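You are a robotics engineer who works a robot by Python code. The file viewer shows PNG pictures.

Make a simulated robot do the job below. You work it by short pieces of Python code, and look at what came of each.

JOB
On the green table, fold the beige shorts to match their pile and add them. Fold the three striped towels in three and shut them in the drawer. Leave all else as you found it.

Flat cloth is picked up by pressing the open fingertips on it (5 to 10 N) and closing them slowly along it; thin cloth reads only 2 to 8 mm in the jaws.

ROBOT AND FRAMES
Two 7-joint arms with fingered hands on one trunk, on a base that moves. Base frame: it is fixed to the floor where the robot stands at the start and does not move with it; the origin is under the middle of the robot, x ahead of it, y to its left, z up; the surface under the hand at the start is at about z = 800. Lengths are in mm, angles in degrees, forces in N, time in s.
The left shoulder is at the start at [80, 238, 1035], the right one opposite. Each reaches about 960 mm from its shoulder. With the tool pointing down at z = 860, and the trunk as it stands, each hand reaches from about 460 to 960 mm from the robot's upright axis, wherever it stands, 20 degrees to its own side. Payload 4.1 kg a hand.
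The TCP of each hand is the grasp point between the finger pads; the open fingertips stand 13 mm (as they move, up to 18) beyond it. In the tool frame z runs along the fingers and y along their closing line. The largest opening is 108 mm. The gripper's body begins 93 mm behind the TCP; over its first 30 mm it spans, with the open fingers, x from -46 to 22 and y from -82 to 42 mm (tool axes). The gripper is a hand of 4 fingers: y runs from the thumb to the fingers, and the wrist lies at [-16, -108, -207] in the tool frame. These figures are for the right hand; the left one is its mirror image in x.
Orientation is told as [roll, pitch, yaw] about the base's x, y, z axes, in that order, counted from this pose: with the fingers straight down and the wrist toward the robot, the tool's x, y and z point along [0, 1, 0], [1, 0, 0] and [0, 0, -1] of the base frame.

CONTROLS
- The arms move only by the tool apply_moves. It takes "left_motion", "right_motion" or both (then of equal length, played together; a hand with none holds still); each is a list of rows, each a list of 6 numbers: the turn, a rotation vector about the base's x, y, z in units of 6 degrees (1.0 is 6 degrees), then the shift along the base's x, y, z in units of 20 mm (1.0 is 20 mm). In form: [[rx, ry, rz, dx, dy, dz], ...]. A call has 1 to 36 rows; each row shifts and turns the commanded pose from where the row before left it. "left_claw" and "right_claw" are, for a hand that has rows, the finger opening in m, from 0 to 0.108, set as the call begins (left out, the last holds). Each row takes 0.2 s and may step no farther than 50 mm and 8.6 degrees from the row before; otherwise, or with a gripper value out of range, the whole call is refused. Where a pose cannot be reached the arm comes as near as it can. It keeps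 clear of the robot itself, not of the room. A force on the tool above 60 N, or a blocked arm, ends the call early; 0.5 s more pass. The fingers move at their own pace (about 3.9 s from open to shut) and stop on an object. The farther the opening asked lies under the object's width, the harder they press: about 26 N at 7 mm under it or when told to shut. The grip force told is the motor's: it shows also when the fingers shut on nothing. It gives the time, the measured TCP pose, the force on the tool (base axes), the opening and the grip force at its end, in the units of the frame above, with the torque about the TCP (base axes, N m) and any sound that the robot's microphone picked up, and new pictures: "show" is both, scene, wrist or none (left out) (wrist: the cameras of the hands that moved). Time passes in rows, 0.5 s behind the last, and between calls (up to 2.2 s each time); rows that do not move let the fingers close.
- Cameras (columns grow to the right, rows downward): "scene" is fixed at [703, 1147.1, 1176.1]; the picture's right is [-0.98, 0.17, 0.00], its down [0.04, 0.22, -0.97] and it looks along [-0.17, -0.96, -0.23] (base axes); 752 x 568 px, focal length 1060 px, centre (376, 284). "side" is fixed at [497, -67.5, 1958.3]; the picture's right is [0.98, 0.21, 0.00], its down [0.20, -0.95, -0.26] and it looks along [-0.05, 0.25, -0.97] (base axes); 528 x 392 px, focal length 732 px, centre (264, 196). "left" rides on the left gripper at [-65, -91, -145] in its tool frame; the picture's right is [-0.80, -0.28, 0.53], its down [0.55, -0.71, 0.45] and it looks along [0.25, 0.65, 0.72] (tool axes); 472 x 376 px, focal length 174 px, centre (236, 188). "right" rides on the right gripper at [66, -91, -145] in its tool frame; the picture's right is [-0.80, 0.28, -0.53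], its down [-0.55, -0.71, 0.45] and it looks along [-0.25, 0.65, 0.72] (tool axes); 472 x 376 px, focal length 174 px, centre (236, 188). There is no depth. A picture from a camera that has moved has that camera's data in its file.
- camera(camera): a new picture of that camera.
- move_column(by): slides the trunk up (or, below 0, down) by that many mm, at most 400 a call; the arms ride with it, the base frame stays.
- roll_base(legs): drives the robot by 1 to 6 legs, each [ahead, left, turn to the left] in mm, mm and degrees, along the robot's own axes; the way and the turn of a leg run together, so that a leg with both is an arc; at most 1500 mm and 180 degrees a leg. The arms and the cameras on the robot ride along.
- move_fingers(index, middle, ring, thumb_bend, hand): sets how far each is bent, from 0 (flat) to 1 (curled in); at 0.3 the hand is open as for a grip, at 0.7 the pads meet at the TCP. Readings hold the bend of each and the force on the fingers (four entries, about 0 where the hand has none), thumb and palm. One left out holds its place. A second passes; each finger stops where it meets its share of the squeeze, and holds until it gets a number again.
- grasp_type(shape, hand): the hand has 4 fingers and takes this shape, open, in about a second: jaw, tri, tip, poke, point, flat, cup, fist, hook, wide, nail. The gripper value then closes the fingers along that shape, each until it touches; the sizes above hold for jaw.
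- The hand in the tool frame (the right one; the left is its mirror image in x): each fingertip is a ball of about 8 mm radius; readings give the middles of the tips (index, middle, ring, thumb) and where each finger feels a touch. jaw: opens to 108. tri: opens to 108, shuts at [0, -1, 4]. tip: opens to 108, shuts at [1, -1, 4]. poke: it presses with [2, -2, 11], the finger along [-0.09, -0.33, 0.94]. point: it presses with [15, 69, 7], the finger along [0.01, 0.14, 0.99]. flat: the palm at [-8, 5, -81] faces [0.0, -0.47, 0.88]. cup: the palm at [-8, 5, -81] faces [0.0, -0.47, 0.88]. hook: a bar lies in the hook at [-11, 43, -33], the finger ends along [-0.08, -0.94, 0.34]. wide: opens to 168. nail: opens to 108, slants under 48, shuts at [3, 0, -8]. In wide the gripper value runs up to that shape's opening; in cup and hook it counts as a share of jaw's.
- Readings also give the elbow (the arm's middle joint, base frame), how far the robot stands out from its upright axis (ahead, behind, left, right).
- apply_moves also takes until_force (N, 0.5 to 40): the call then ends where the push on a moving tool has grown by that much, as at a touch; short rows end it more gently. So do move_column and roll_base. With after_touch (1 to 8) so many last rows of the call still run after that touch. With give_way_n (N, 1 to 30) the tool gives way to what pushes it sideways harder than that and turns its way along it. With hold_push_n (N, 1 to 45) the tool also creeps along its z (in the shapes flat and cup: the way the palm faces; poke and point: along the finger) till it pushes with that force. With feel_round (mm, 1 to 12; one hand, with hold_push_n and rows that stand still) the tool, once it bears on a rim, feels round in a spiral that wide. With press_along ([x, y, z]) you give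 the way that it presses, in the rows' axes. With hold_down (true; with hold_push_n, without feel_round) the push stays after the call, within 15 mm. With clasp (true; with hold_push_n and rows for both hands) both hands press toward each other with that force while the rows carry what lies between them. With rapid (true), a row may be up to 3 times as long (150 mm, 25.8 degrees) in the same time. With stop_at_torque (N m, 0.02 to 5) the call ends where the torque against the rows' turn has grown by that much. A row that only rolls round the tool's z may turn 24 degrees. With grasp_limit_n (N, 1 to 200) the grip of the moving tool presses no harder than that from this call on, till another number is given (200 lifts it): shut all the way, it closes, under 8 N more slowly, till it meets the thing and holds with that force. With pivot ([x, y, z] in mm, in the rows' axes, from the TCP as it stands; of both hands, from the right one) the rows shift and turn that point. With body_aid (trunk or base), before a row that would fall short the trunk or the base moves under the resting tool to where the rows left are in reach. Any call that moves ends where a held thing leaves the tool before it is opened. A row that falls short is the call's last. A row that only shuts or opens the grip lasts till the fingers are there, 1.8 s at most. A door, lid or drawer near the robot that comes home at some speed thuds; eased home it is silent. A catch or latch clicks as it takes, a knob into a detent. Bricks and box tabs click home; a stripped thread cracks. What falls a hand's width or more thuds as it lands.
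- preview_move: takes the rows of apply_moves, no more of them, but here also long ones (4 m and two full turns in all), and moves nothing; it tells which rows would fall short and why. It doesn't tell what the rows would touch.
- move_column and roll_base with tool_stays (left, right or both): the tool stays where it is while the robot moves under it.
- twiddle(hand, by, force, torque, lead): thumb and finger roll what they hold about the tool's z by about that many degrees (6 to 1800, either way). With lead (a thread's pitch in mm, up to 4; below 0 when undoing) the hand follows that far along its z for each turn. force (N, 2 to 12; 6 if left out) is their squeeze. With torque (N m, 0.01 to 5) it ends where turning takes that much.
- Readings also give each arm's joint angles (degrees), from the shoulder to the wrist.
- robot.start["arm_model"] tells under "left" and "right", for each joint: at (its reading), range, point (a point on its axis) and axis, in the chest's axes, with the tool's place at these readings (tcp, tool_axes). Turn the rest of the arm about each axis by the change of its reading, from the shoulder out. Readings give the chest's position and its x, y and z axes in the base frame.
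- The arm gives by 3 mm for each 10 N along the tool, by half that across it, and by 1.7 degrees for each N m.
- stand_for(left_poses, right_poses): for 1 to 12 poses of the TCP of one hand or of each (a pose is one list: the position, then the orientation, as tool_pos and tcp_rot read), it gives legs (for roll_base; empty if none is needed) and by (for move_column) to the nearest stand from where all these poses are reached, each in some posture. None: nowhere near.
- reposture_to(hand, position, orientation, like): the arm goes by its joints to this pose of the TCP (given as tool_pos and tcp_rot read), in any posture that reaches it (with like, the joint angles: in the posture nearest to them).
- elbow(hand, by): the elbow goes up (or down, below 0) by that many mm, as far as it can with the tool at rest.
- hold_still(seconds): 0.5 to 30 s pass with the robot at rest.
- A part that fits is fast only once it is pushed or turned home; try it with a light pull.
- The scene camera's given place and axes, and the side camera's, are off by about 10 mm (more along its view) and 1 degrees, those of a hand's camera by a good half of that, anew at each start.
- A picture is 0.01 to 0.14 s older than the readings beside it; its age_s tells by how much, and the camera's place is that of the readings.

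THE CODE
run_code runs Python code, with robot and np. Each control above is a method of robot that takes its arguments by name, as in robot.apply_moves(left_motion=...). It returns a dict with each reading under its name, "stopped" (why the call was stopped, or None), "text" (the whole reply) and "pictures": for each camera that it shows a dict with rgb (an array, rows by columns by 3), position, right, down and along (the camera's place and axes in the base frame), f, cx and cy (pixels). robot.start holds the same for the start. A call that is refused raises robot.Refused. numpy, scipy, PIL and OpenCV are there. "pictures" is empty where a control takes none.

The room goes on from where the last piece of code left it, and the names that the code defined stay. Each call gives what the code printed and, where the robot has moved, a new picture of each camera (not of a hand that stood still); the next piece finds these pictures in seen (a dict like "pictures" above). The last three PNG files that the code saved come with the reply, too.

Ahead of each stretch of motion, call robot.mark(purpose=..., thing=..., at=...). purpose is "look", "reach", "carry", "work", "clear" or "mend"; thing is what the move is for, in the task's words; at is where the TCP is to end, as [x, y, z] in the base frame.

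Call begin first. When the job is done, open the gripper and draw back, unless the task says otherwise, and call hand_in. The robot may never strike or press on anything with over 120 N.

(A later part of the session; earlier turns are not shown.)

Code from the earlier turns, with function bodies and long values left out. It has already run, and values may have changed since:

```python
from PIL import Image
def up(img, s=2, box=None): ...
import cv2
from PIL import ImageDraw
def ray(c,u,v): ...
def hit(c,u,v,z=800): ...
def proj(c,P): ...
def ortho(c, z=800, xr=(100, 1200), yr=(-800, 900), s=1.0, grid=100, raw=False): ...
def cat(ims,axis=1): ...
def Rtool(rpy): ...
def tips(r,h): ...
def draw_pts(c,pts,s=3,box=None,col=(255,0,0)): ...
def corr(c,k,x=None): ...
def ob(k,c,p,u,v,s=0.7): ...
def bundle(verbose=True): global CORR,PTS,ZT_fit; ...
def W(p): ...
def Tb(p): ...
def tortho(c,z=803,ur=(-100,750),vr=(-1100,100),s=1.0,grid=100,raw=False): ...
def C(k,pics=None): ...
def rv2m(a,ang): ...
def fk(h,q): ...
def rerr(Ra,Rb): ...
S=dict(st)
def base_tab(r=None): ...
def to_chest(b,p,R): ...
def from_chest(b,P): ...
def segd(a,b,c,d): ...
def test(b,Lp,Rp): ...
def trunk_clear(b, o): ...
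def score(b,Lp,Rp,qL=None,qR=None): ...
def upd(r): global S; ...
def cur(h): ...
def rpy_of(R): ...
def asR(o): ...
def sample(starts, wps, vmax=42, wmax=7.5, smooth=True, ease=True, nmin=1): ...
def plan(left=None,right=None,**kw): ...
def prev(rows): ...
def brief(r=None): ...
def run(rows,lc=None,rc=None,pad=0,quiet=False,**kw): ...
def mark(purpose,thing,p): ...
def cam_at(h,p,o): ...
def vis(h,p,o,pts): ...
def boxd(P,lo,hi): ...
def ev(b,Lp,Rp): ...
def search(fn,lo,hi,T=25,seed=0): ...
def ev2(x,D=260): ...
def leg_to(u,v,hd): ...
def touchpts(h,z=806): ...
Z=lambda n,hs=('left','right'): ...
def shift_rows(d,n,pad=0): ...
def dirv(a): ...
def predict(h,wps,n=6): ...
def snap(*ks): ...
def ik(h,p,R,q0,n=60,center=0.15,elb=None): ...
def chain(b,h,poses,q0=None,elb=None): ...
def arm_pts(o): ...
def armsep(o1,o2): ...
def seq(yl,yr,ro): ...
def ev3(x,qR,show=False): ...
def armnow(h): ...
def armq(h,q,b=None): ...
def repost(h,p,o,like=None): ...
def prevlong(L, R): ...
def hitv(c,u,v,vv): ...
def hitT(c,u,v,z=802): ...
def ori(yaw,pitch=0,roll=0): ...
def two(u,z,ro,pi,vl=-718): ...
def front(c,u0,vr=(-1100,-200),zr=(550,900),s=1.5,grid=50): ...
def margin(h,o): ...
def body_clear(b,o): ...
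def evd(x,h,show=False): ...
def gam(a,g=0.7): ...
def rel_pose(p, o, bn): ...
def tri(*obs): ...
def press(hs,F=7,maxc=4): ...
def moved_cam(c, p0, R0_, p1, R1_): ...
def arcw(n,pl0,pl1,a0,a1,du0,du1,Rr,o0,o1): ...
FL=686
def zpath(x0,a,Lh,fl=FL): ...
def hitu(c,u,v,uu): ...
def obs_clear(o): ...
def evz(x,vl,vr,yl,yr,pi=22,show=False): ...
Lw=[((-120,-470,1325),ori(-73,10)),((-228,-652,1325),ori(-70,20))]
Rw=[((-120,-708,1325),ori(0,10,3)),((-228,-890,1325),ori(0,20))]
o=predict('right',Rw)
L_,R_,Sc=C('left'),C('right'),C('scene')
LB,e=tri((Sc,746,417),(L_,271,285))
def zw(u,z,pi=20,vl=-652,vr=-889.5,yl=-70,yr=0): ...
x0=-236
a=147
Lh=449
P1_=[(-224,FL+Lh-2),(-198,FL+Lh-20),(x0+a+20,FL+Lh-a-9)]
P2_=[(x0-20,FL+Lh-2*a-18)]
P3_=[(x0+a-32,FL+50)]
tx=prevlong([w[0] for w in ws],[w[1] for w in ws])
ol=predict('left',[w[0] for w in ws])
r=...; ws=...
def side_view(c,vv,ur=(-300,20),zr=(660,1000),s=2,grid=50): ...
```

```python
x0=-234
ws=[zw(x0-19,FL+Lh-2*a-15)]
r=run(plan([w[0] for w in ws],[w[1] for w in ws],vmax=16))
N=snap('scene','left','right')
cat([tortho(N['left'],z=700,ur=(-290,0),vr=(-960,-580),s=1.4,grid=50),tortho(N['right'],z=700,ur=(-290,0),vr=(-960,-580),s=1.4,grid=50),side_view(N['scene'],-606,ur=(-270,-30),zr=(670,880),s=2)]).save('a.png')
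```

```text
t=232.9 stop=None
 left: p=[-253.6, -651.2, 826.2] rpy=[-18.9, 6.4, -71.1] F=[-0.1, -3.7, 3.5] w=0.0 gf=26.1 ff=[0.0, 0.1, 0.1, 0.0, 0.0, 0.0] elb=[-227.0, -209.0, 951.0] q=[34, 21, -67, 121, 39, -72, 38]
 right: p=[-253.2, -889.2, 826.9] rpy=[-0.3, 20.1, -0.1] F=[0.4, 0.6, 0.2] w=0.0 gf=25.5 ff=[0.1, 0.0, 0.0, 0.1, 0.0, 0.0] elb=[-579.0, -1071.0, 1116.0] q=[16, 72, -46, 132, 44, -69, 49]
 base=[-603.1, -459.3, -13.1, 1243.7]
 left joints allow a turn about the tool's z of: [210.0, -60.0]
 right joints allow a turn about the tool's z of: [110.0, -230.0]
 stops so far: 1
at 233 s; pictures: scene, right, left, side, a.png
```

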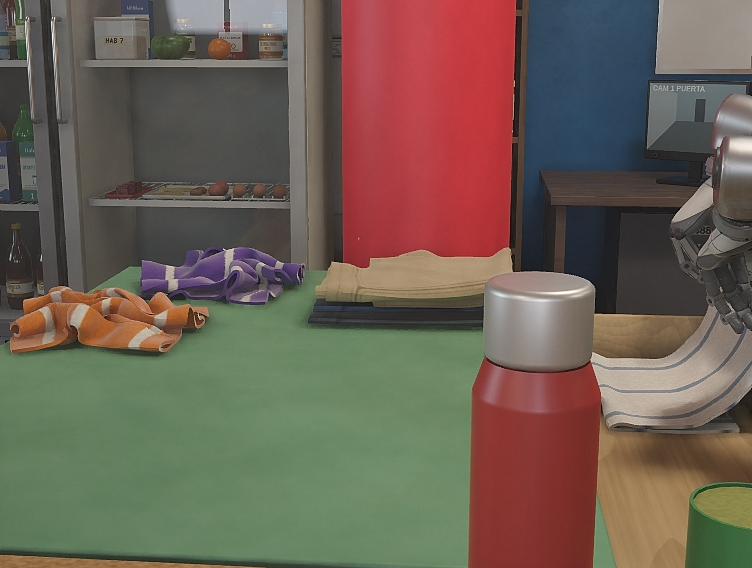

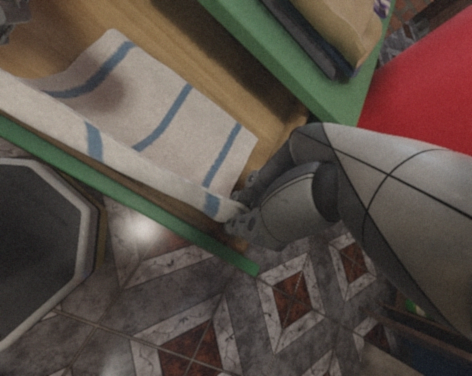

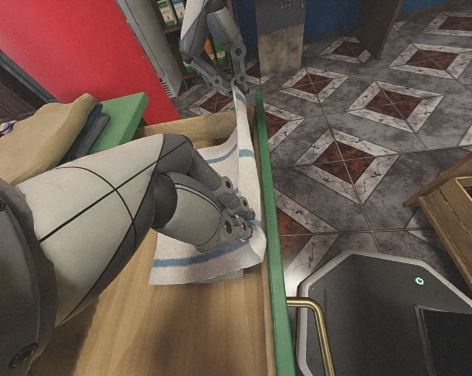

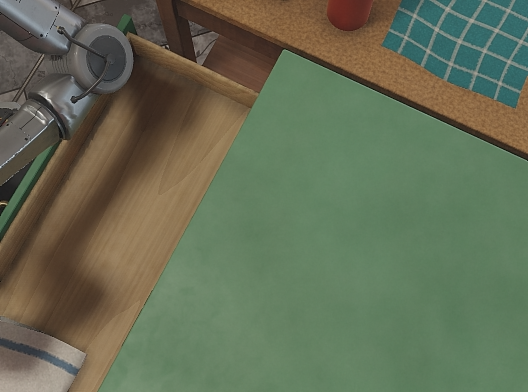

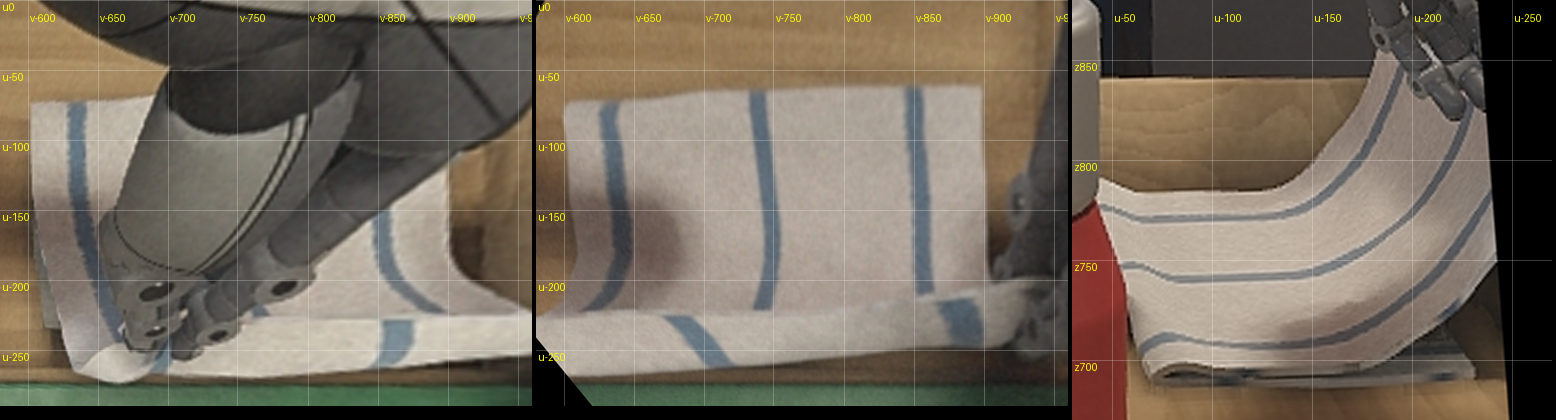

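```python
mark('mend','even out the thirds of the white towel',(-234,-890,840))
ws=[zw(-170,925),zw(-88,995)]
r=run(plan([w[0] for w in ws],[w[1] for w in ws],vmax=18),quiet=True)
N1=snap('scene')
mark('work','fold the white towel in three',(-111,-890,730))
ws=[zw(-234,842)]
r=run(plan([w[0] for w in ws],[w[1] for w in ws],vmax=16))
N=snap('scene','left','right')
cat([side_view(N1['scene'],-606,ur=(-270,-30),zr=(670,880),s=2),tortho(N['right'],z=700,ur=(-290,0),vr=(-960,-580),s=1.4,grid=50),side_view(N['scene'],-606,ur=(-270,-30),zr=(670,880),s=2)]).save('a.png')
```

```text
t=240.9 stop=None
 left: p=[-234.7, -652.2, 841.7] rpy=[-18.9, 6.9, -71.2] F=[2.1, -1.8, 3.3] w=0.0 gf=26.1 ff=[0.0, 0.0, 0.1, 0.1, 0.0, 0.0] elb=[-211.0, -212.0, 964.0] q=[37, 22, -64, 120, 43, -73, 37]
 right: p=[-233.9, -889.0, 842.2] rpy=[0.0, 20.0, 0.1] F=[1.0, 1.2, 0.3] w=0.0 gf=25.8 ff=[0.0, 0.0, 0.1, 0.0, 0.0, 0.0] elb=[-562.0, -1072.0, 1121.0] q=[19, 71, -46, 131, 47, -71, 48]
 base=[-603.1, -459.3, -13.1, 1243.4]
 left joints allow a turn about the tool's z of: [210.0, -60.0]
 right joints allow a turn about the tool's z of: [110.0, -220.0]
 stops so far: 1
at 241 s; pictures: scene, right, left, side, a.png
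```

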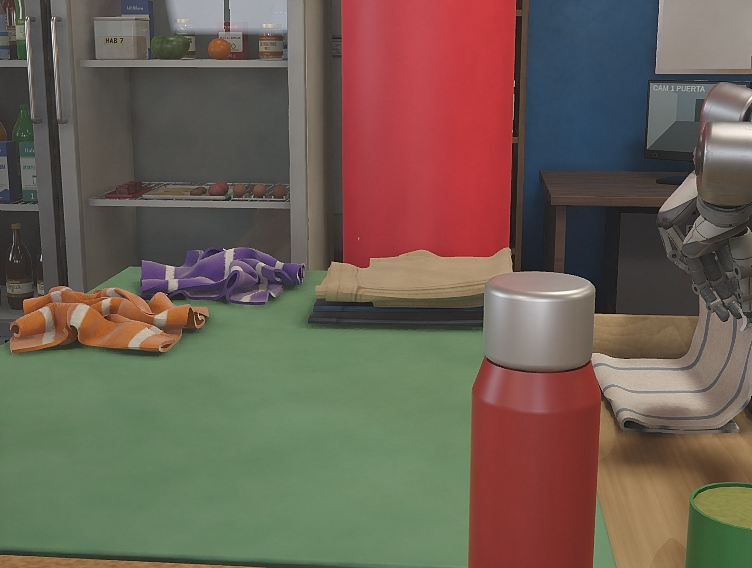

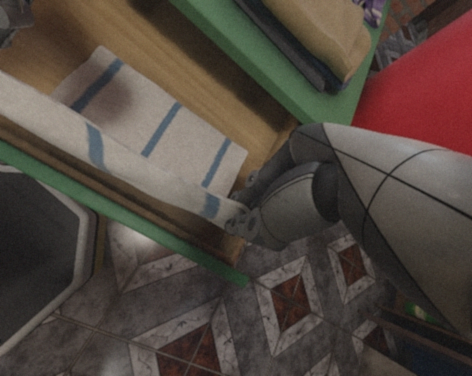

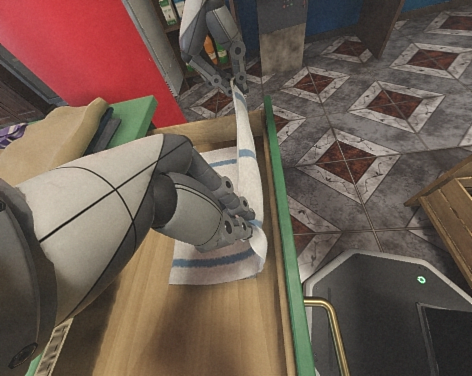

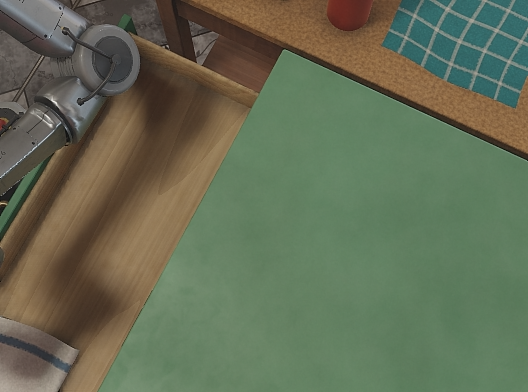

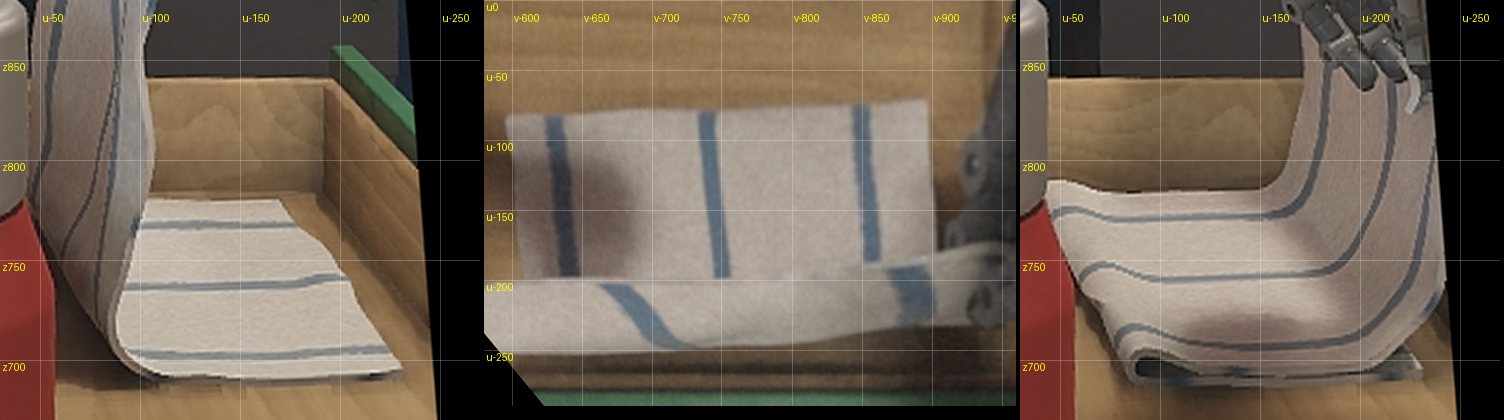

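```python
ws=[zw(-175,786,21),zw(-112,729,24)]
r=run(plan([w[0] for w in ws],[w[1] for w in ws],vmax=14))
N=snap('scene','left','right')
cat([tortho(N['left'],z=702,ur=(-290,0),vr=(-960,-580),s=1.4,grid=50),tortho(N['right'],z=702,ur=(-290,0),vr=(-960,-580),s=1.4,grid=50),side_view(N['scene'],-606,ur=(-270,-30),zr=(670,880),s=2)]).save('a.png')
```

```text
t=244.0 stop=None
 left: p=[-111.6, -652.3, 728.7] rpy=[-22.5, 7.9, -71.4] F=[-0.4, -1.5, 3.7] w=0.0 gf=25.9 ff=[0.0, 0.0, 0.0, 0.0, 0.1, 0.0] elb=[-195.0, -234.0, 977.0] q=[41, 20, -62, 88, 61, -56, 12]
 right: p=[-110.9, -889.6, 728.6] rpy=[-0.2, 23.8, -0.4] F=[0.3, 0.6, 0.9] w=0.0 gf=26.3 ff=[0.1, 0.0, 0.0, 0.0, 0.0, 0.1] elb=[-448.0, -1006.0, 1038.0] q=[32, 50, -54, 97, 48, -68, 36]
 base=[-603.1, -459.3, -13.1, 1243.5]
 left joints allow a turn about the tool's z of: [70.0, -140.0]
 right joints allow a turn about the tool's z of: [150.0, -100.0]
 stops so far: 1
at 244 s; pictures: scene, right, left, side, a.png
```

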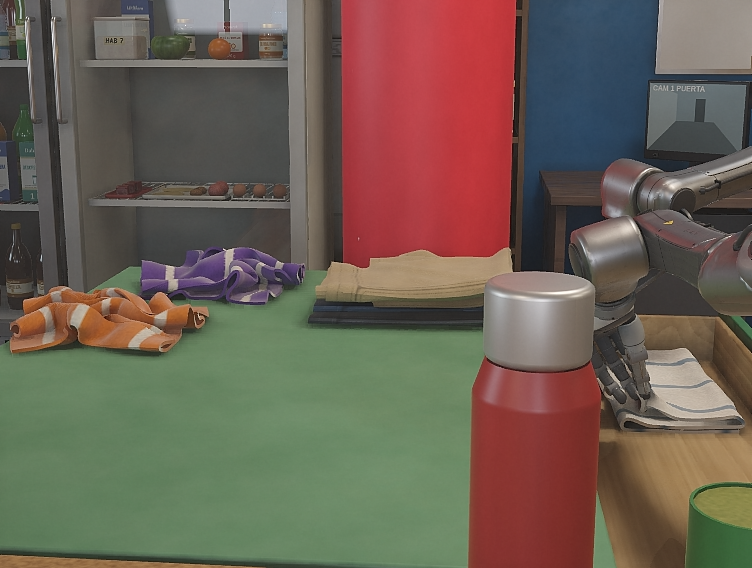

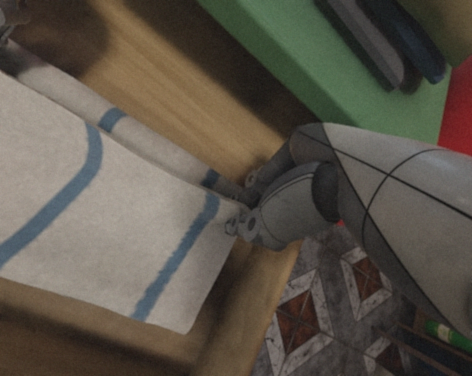

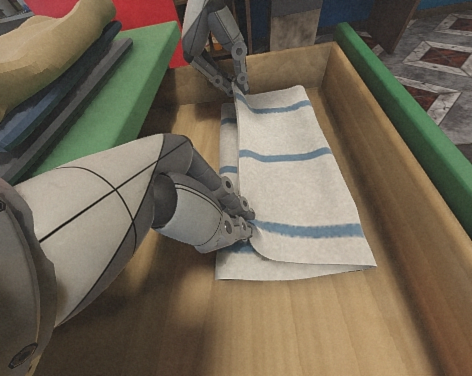

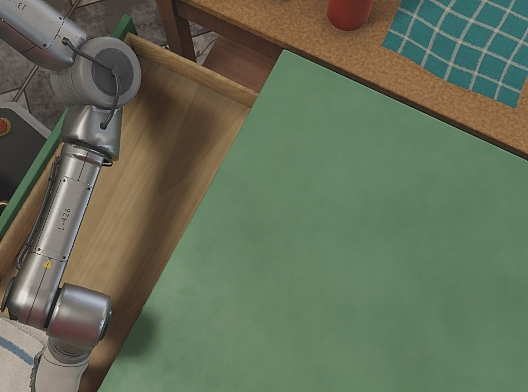

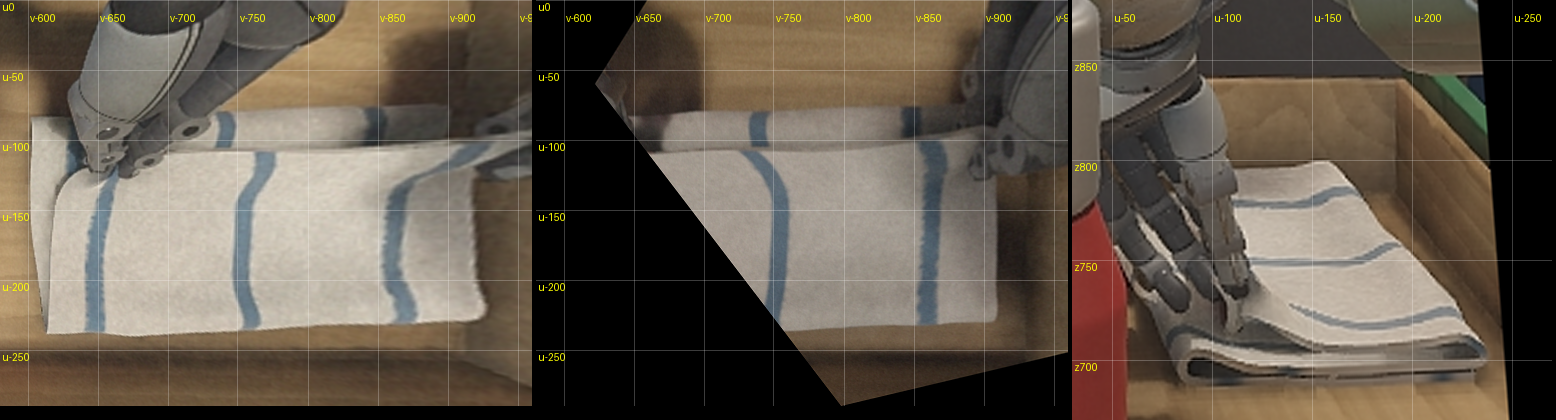

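```python
mark('clear','let go of the white towel',(-120,-880,900))
r=run({'left':shift_rows((4,10,0),5),'right':shift_rows((6,0,0),5)},lc=30,rc=26,quiet=True)
Lw=[((-104,-628,745),None),((-110,-600,830),ori(-60,15)),((-100,-540,930),ori(-35,5))]
Rw=[((-97,-889,748),None),((-110,-880,830),ori(0,15)),((-100,-830,930),ori(0,5))]
tx=prevlong(Lw,Rw); print(tx)
if 'short' not in tx:
    r=run(plan(Lw,Rw,vmax=25))
    N=snap('scene','left','right')
    cat([tortho(N['left'],z=702,ur=(-290,0),vr=(-960,-580),s=1.4,grid=50),tortho(N['right'],z=702,ur=(-290,0),vr=(-960,-580),s=1.4,grid=50),side_view(N['scene'],-606,ur=(-270,-30),zr=(670,880),s=2)]).save('a.png')
```

```text
every row is in reach
t=248.0 stop=None
 left: p=[-99.7, -539.8, 929.9] rpy=[-3.0, 4.1, -35.2] F=[-0.8, -1.5, 0.2] w=31.2 gf=0.0 ff=[0.1, 0.0, 0.1, 0.1, 0.1, 0.0] elb=[-185.0, -152.0, 1004.0] q=[39, 33, -55, 132, 28, -95, 60]
 right: p=[-99.9, -829.7, 930.9] rpy=[0.1, 5.0, 0.0] F=[-0.3, -0.4, -0.5] w=28.0 gf=0.1 ff=[0.0, 0.0, 0.1, 0.0, 0.0, 0.0] elb=[-466.0, -1044.0, 1093.0] q=[33, 59, -44, 128, 41, -77, 53]
 base=[-603.1, -459.3, -13.1, 1243.7]
 left joints allow a turn about the tool's z of: [250.0, -30.0]
 right joints allow a turn about the tool's z of: [110.0, -230.0]
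 stops so far: 1
at 248 s; pictures: scene, right, left, side, a.png
```

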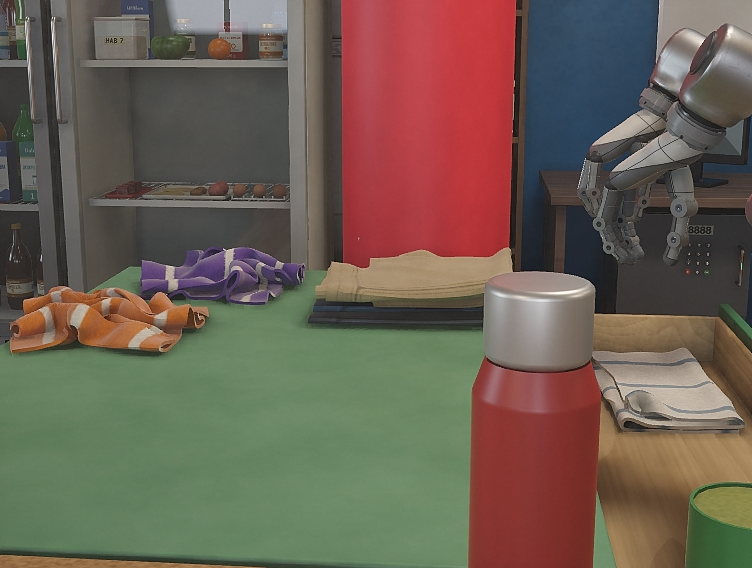

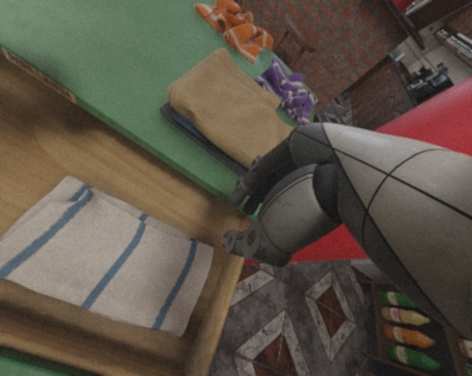

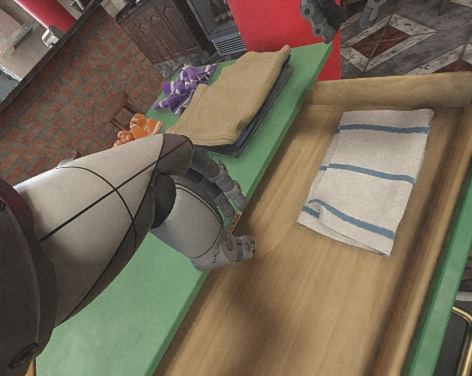

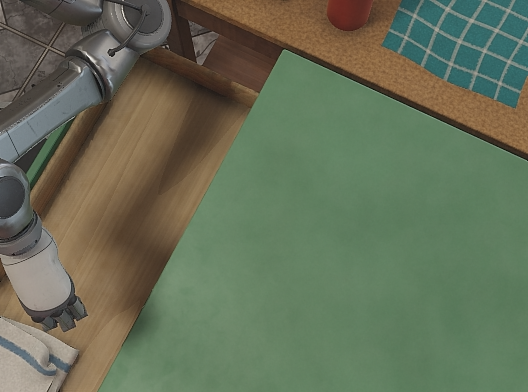

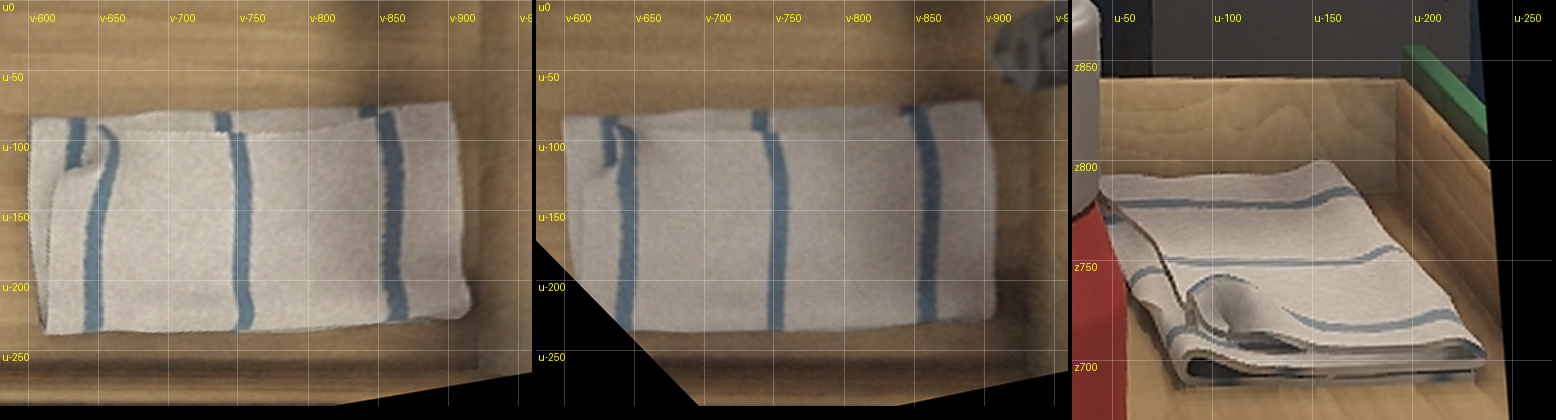

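```python
cat([up(seen['scene']['rgb'],9,(605,375,690,440)),up(seen['left']['rgb'],11,(288,185,340,238)),up(seen['side']['rgb'],8,(20,330,90,392))]).save('a.png')
print(tri((C('scene'),637,391),(C('left'),313,200)))
```

```text
(array([-106. , -651. ,  728.1]), [2.9, 2.9])
at 248 s; pictures: a.png
```

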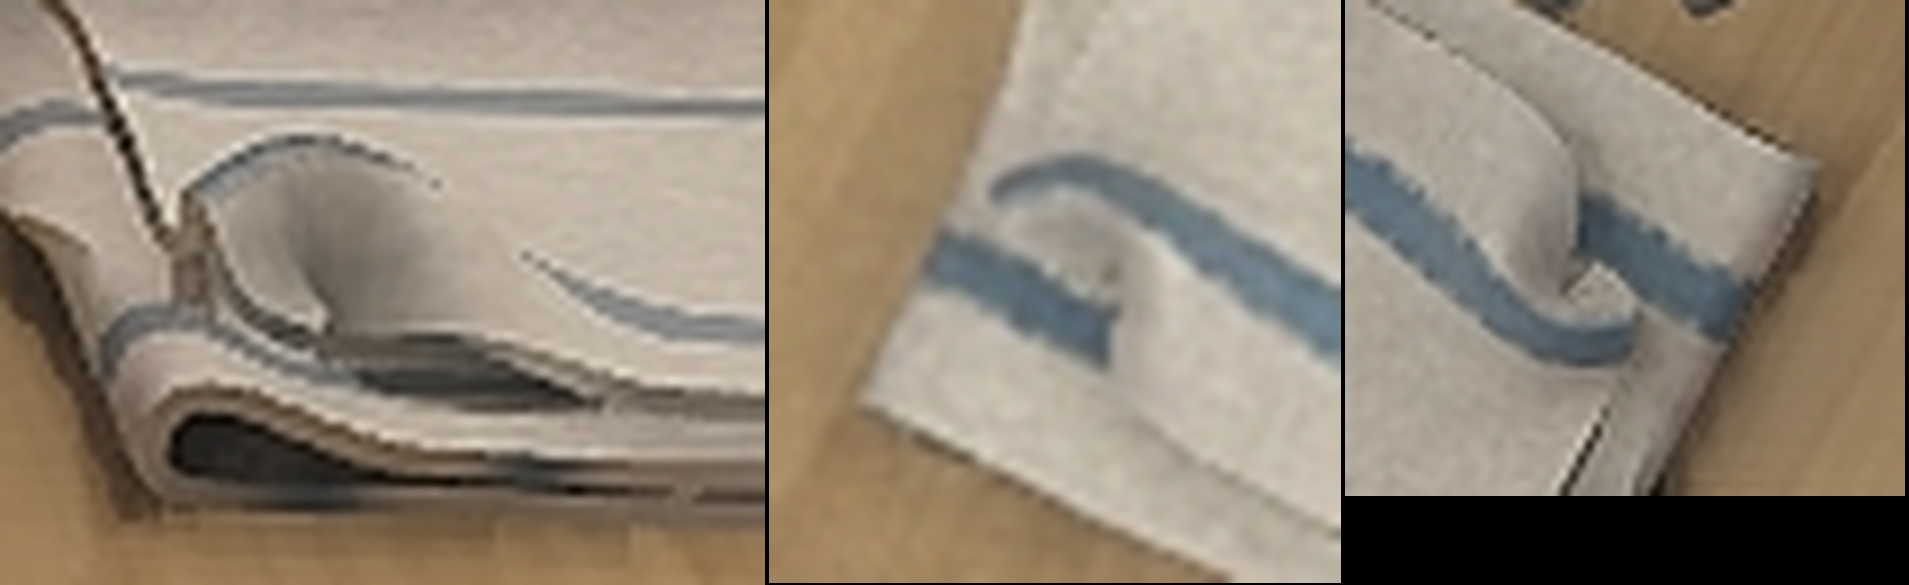

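```python
mark('mend','curled corner of the white towel',(-106,-652,724))
Lw=[((-106,-640,800),ori(-70,3)),((-106,-652,724),ori(-80,0))]
Lw2=[((-104,-660,752),ori(-80,0,20)),((-102,-664,738),ori(-80,0,38))]
tx=prevlong(Lw+Lw2,None); print(tx); ol=predict('left',Lw+Lw2); print([round(armsep(a,armnow('right'))) for a in ol])
if 'short' not in tx:
    r=run(plan(Lw,vmax=25),quiet=True)
    r=run(Z(7,('left',)),lc=0,quiet=True)
    r=run(plan(Lw2,vmax=10,wmax=6))
    N=snap('scene','left')
    cat([up(N['scene']['rgb'],8,(595,350,700,440)),up(N['left']['rgb'],4,(190,150,370,330))]).save('a.png')
```

```text
every row is in reach
left (-106, -640, 800) err 0 elbow [-179. -197. 1001.] wrist [-117. -533. 1008.] obs 278 q [ 43.  27. -70. 107.  35. -59.  29.]
left (-106, -652, 724) err 0 elbow [-189. -215.  987.] wrist [-109. -543.  931.] obs 282 q [ 42.  23. -75.  95.  37. -46.  16.]
left (-104, -660, 752) err 0 elbow [-153. -292. 1032.] wrist [-107. -628.  984.] obs 370 q [ 54.  16. -79.  90.  46. -68.  19.]
left (-102, -664, 738) err 0 elbow [-161. -379. 1058.] wrist [-105. -705.  968.] obs 417 q [ 61.   4. -84.  73.  56. -78.  16.]
[287, 314, 219, 156]
t=256.5 stop=None
 left: p=[-102.2, -663.8, 738.2] rpy=[8.0, 37.3, -77.1] F=[-1.1, 0.1, 2.7] w=0.0 gf=26.2 ff=[0.1, 0.0, 0.0, 0.0, 0.0, 0.0] elb=[-164.0, -372.0, 1045.0] q=[59, 5, -81, 75, 53, -81, 16]
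 right: p=[-100.0, -829.9, 930.5] rpy=[0.1, 5.0, 0.1] F=[0.0, 0.0, 0.2] w=28.0 gf=0.1 ff=[0.0, 0.0, 0.0, 0.0, 0.1, 0.0] elb=[-465.0, -1044.0, 1092.0] q=[34, 59, -44, 128, 41, -77, 53]
 base=[-603.1, -459.3, -13.1, 1242.8]
 left joints allow a turn about the tool's z of: [50.0, -80.0]
 stops so far: 1
at 257 s; pictures: scene, left, side, a.png
```

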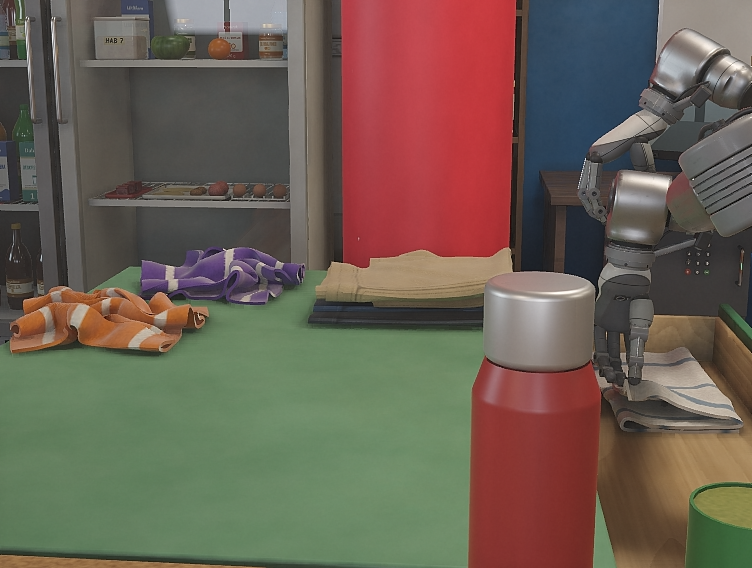

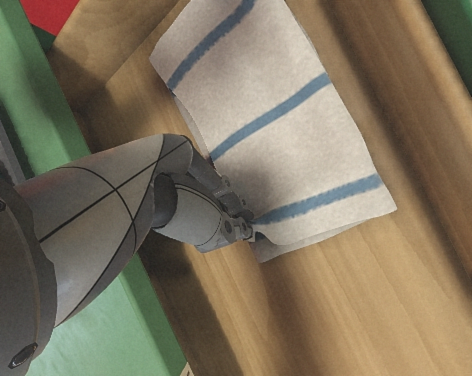

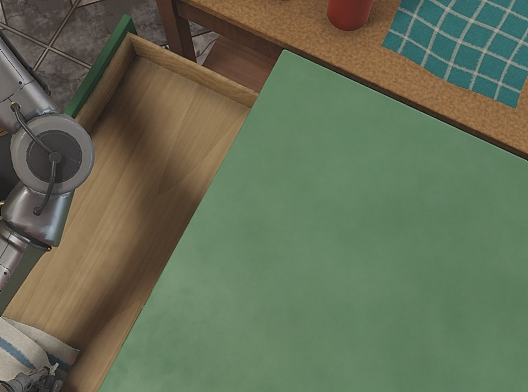

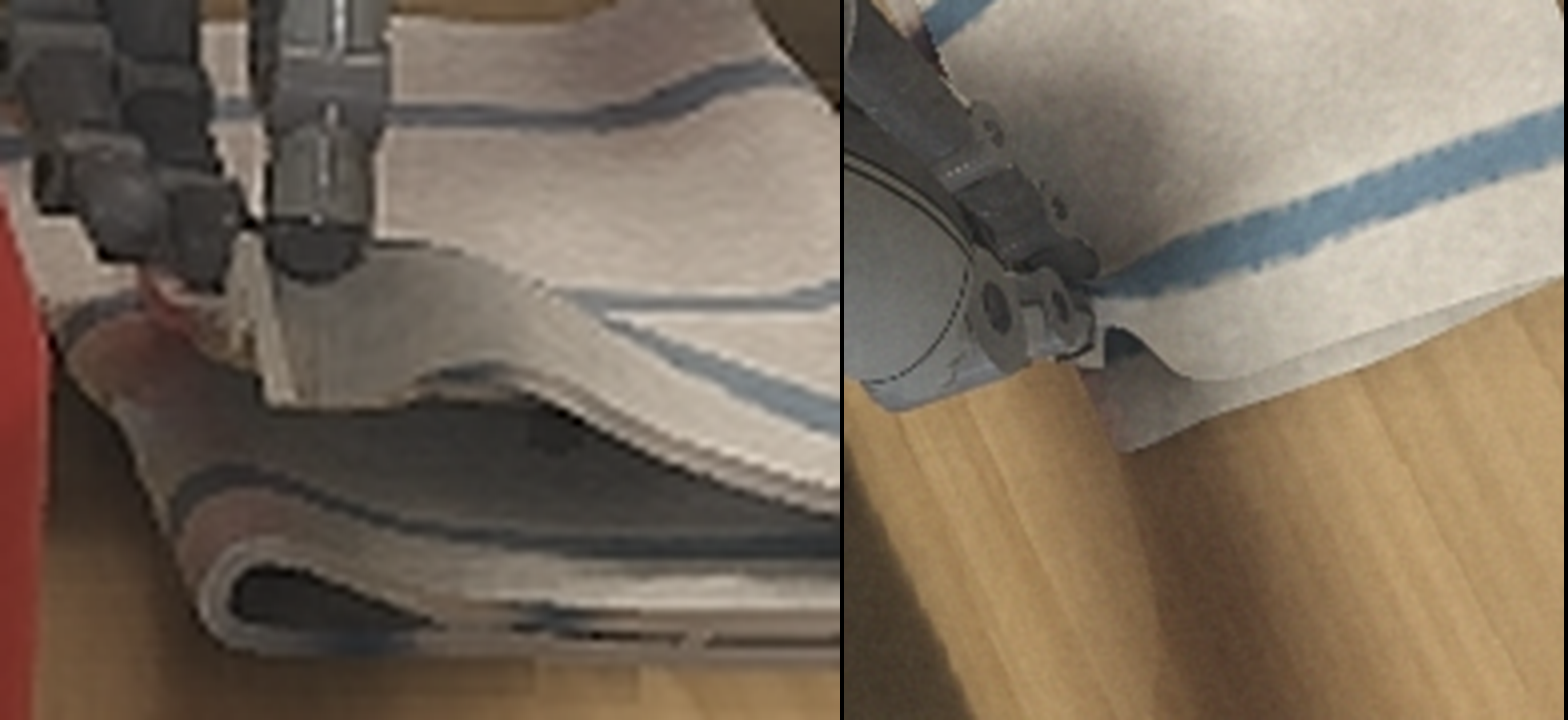

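```python
print(cur('left'),cur('right'),base_tab())
```

```text
(array([-102.22828019, -663.82611332,  738.2       ]), array([[ 0.98410319,  0.17758955,  0.00169016],
       [ 0.13886875, -0.77539668,  0.61601579],
       [ 0.11070851, -0.6059884 , -0.78773199]])) (array([-100.01994314, -829.85539763,  930.5       ]), array([[-0.00159321,  0.99619318, -0.08715852],
       [ 0.99999722,  0.00173869,  0.00159321],
       [ 0.00173869, -0.08715574, -0.99619318]])) [-603.07745089 -459.28788165  -13.1        1242.8       ]
at 257 s; pictures: none, as the robot has not moved
```

```python
P=snap('scene','side','left','right')
print(type(P), P.keys() if hasattr(P,'keys') else len(P))
```

```text
<class 'dict'> dict_keys(['scene', 'side', 'left', 'right'])
at 257 s; pictures: none, as the robot has not moved
```

```python
from PIL import Image
import numpy as np
def sv(a,n):
    if isinstance(a,np.ndarray): Image.fromarray(a.astype(np.uint8)).save(n)
    else: a.save(n)
print(P['side'].keys() if hasattr(P['side'],'keys') else type(P['side']))
sv(up(P['side']['rgb'],2),'a.png'); sv(up(P['scene']['rgb'],1),'b.png'); sv(cat([up(P['left']['rgb'],2),up(P['right']['rgb'],2)]),'c.png')
```

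```text
dict_keys(['position', 'right', 'down', 'along', 'f', 'cx', 'cy', 'age_s', 'rgb'])
at 257 s; pictures: a.png, b.png, c.png
```

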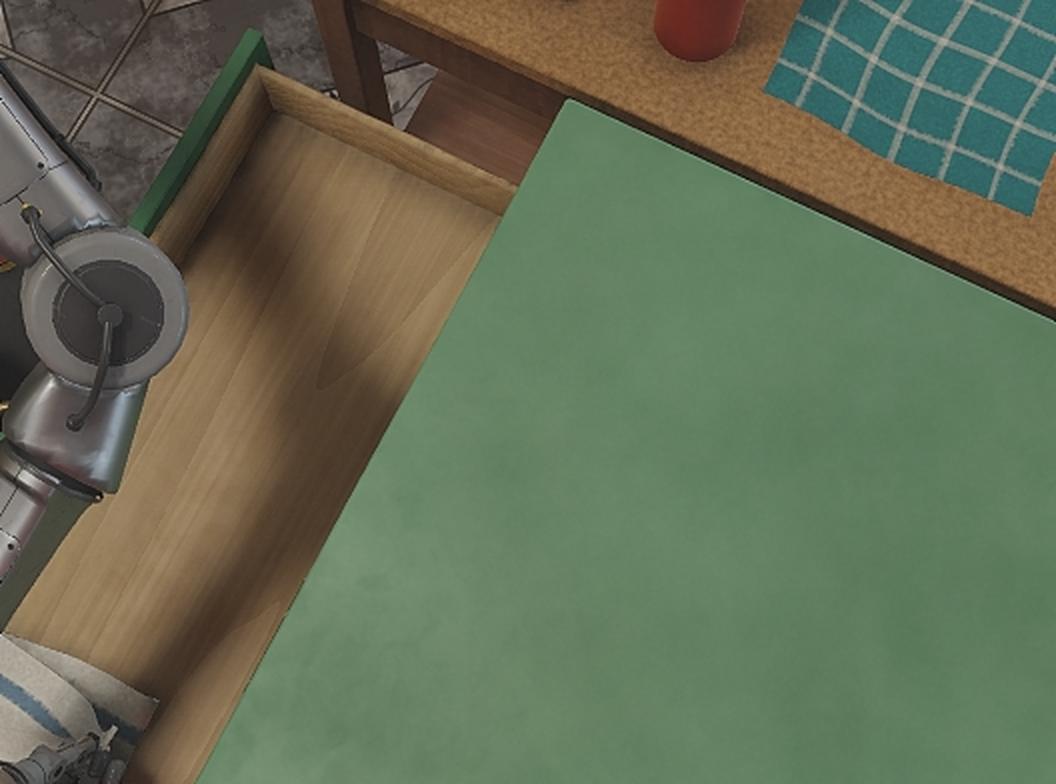

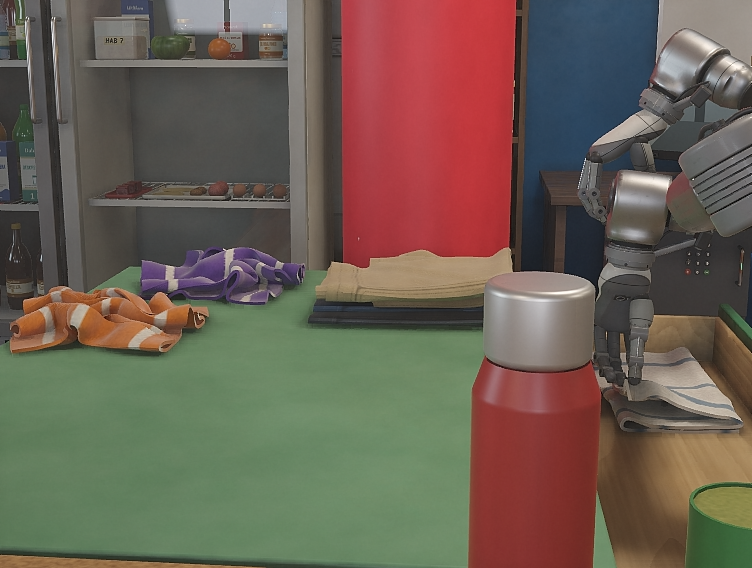

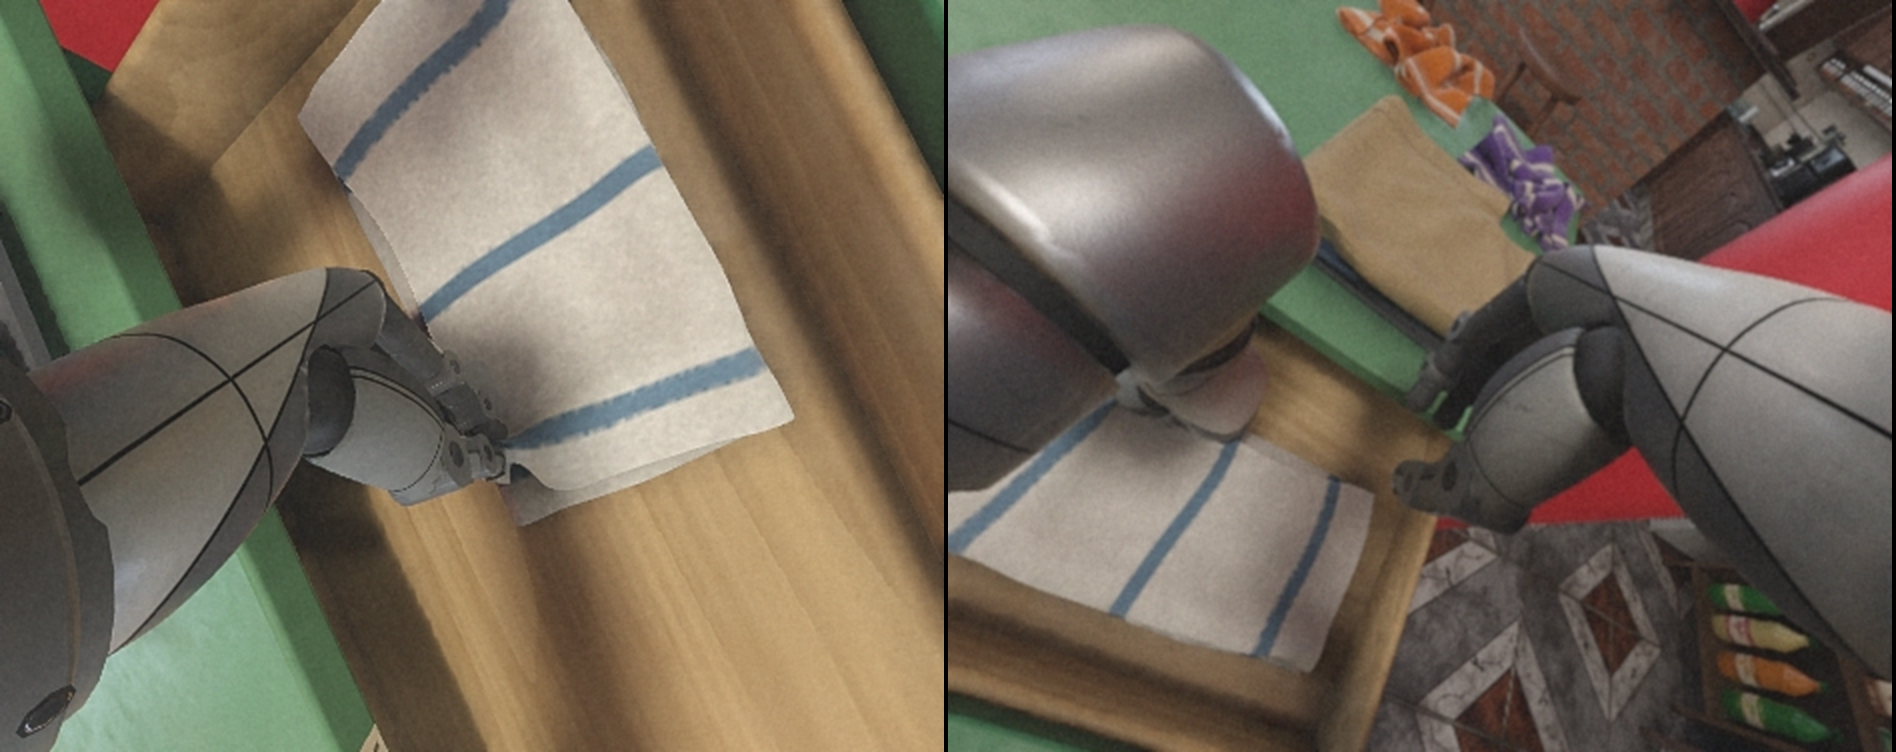

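```python
sv(up(P['side']['rgb'],8,(0,300,110,392)),'a.png'); sv(up(gam(P['scene']['rgb']),6,(580,310,752,450)),'b.png'); sv(up(gam(P['left']['rgb']),8,(190,170,320,280)),'c.png')
print(tips(S,'left'))
```

```text
[[ 139.4316803  -127.99013523  731.23487586]
 [ 160.05224834 -128.60475303  736.56539353]
 [ 175.40262335 -132.24366369  741.18971148]
 [ 147.80599188 -119.43874653  741.19502932]]
at 257 s; pictures: a.png, b.png, c.png
```

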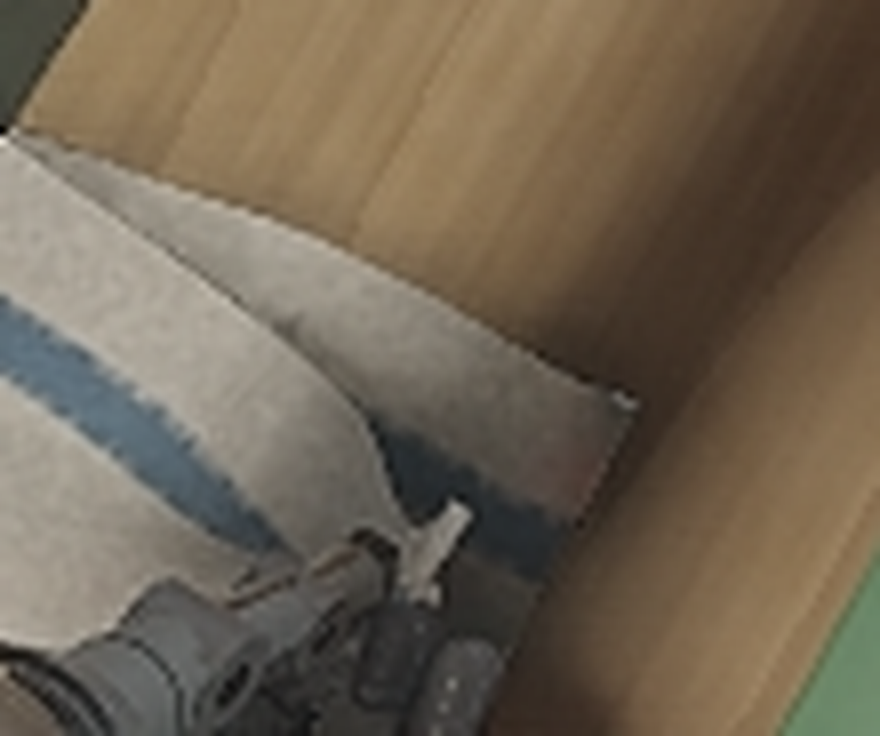

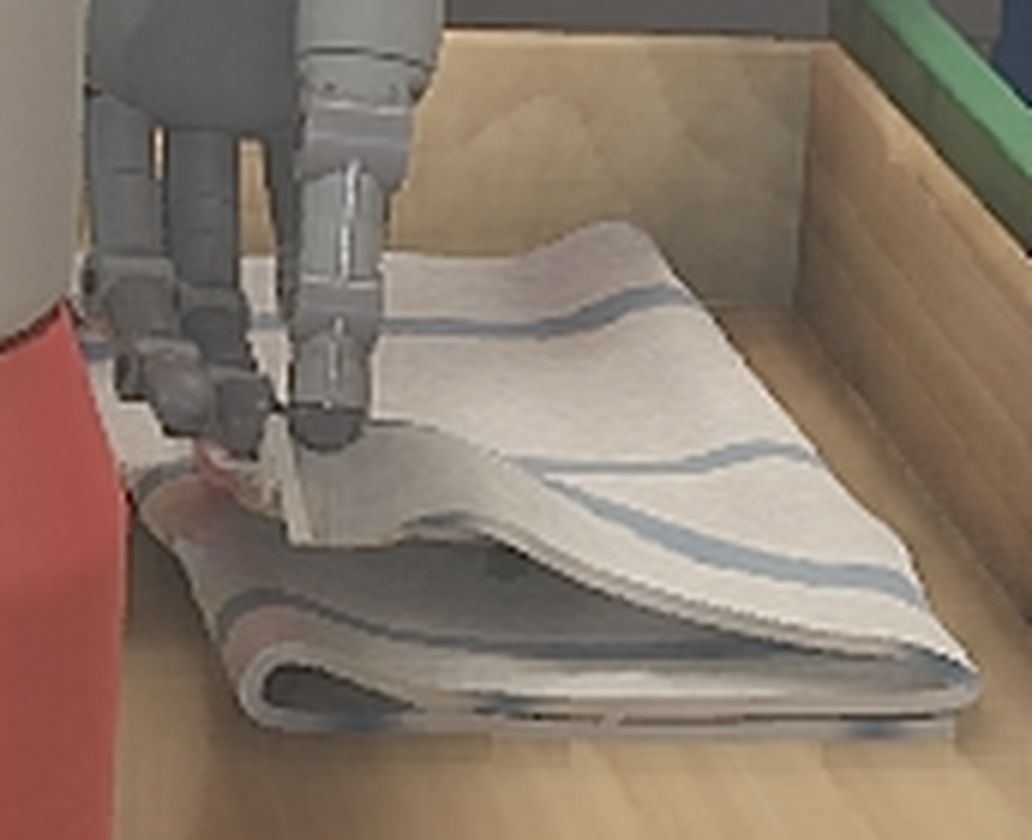

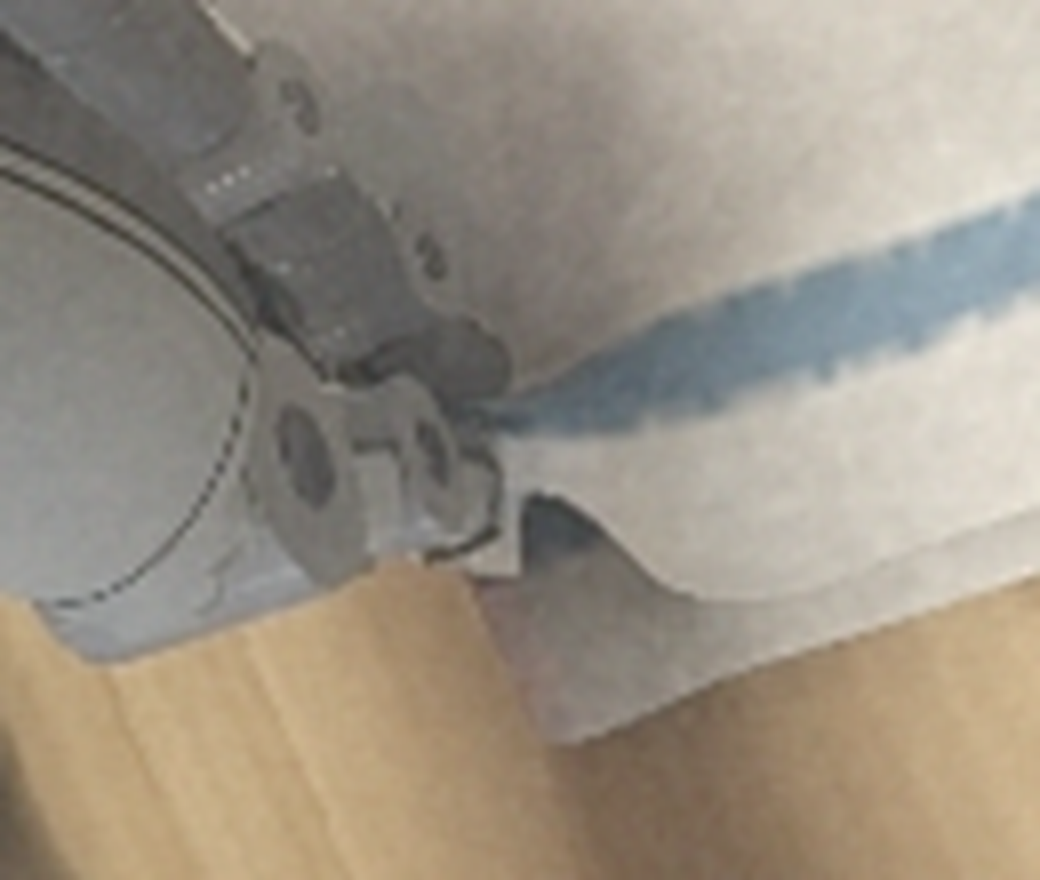

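```python
mark('clear','white striped towel',(-70,-520,935))
rows=plan(left=[((-98,-644,743),ori(-80,0,38))],vmax=3)
print(len(rows['left']))
rows2=sample({'left':(np.array([-98,-644,743.]),ori(-80,0,38))},{'left':[((-100,-620,790),ori(-72,0,26)),((-90,-560,880),ori(-50,0,10)),((-70,-520,935),ori(-25,0,0))]},vmax=32,wmax=7)
R={'left':np.vstack([rows['left'],rows2['left']])}
print(len(R['left']))
predict('left',[((-98,-644,743),ori(-80,0,38)),((-100,-620,790),ori(-72,0,26)),((-90,-560,880),ori(-50,0,10)),((-70,-520,935),ori(-25,0,0))])
print(prev(R))
sv(up(gam(P['scene']['rgb'],0.8),4,(0,230,330,370)),'a.png')
sv(up(gam(P['right']['rgb'],0.8),7,(180,0,340,135)),'b.png')
```

```text
9
20
left (-98, -644, 743) err 0 elbow [-153. -356. 1055.] wrist [-101. -685.  973.] obs 432 q [ 60.   8. -83.  78.  55. -79.  16.]
left (-100, -620, 790) err 0 elbow [-132. -274. 1062.] wrist [-118. -614. 1023.] obs 376 q [ 58.  20. -81.  99.  46. -77.  31.]
left (-90, -560, 880) err 0 elbow [-137. -164. 1071.] wrist [-147. -504. 1100.] obs 293 q [ 52.  36. -74. 123.  32. -81.  56.]
left (-70, -520, 935) err 0 elbow [-146. -126. 1074.] wrist [-161. -459. 1142.] obs 263 q [ 50.  41. -68. 131.  25. -91.  79.]
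every row is in reach
left fingertips at the last pose, as now bent (base frame): [[214.0, -8.0, 930.0], [224.0, 11.0, 931.0], [235.0, 23.0, 935.0], [209.0, 6.0, 931.0]]
at 257 s; pictures: scene, side, a.png, b.png
```

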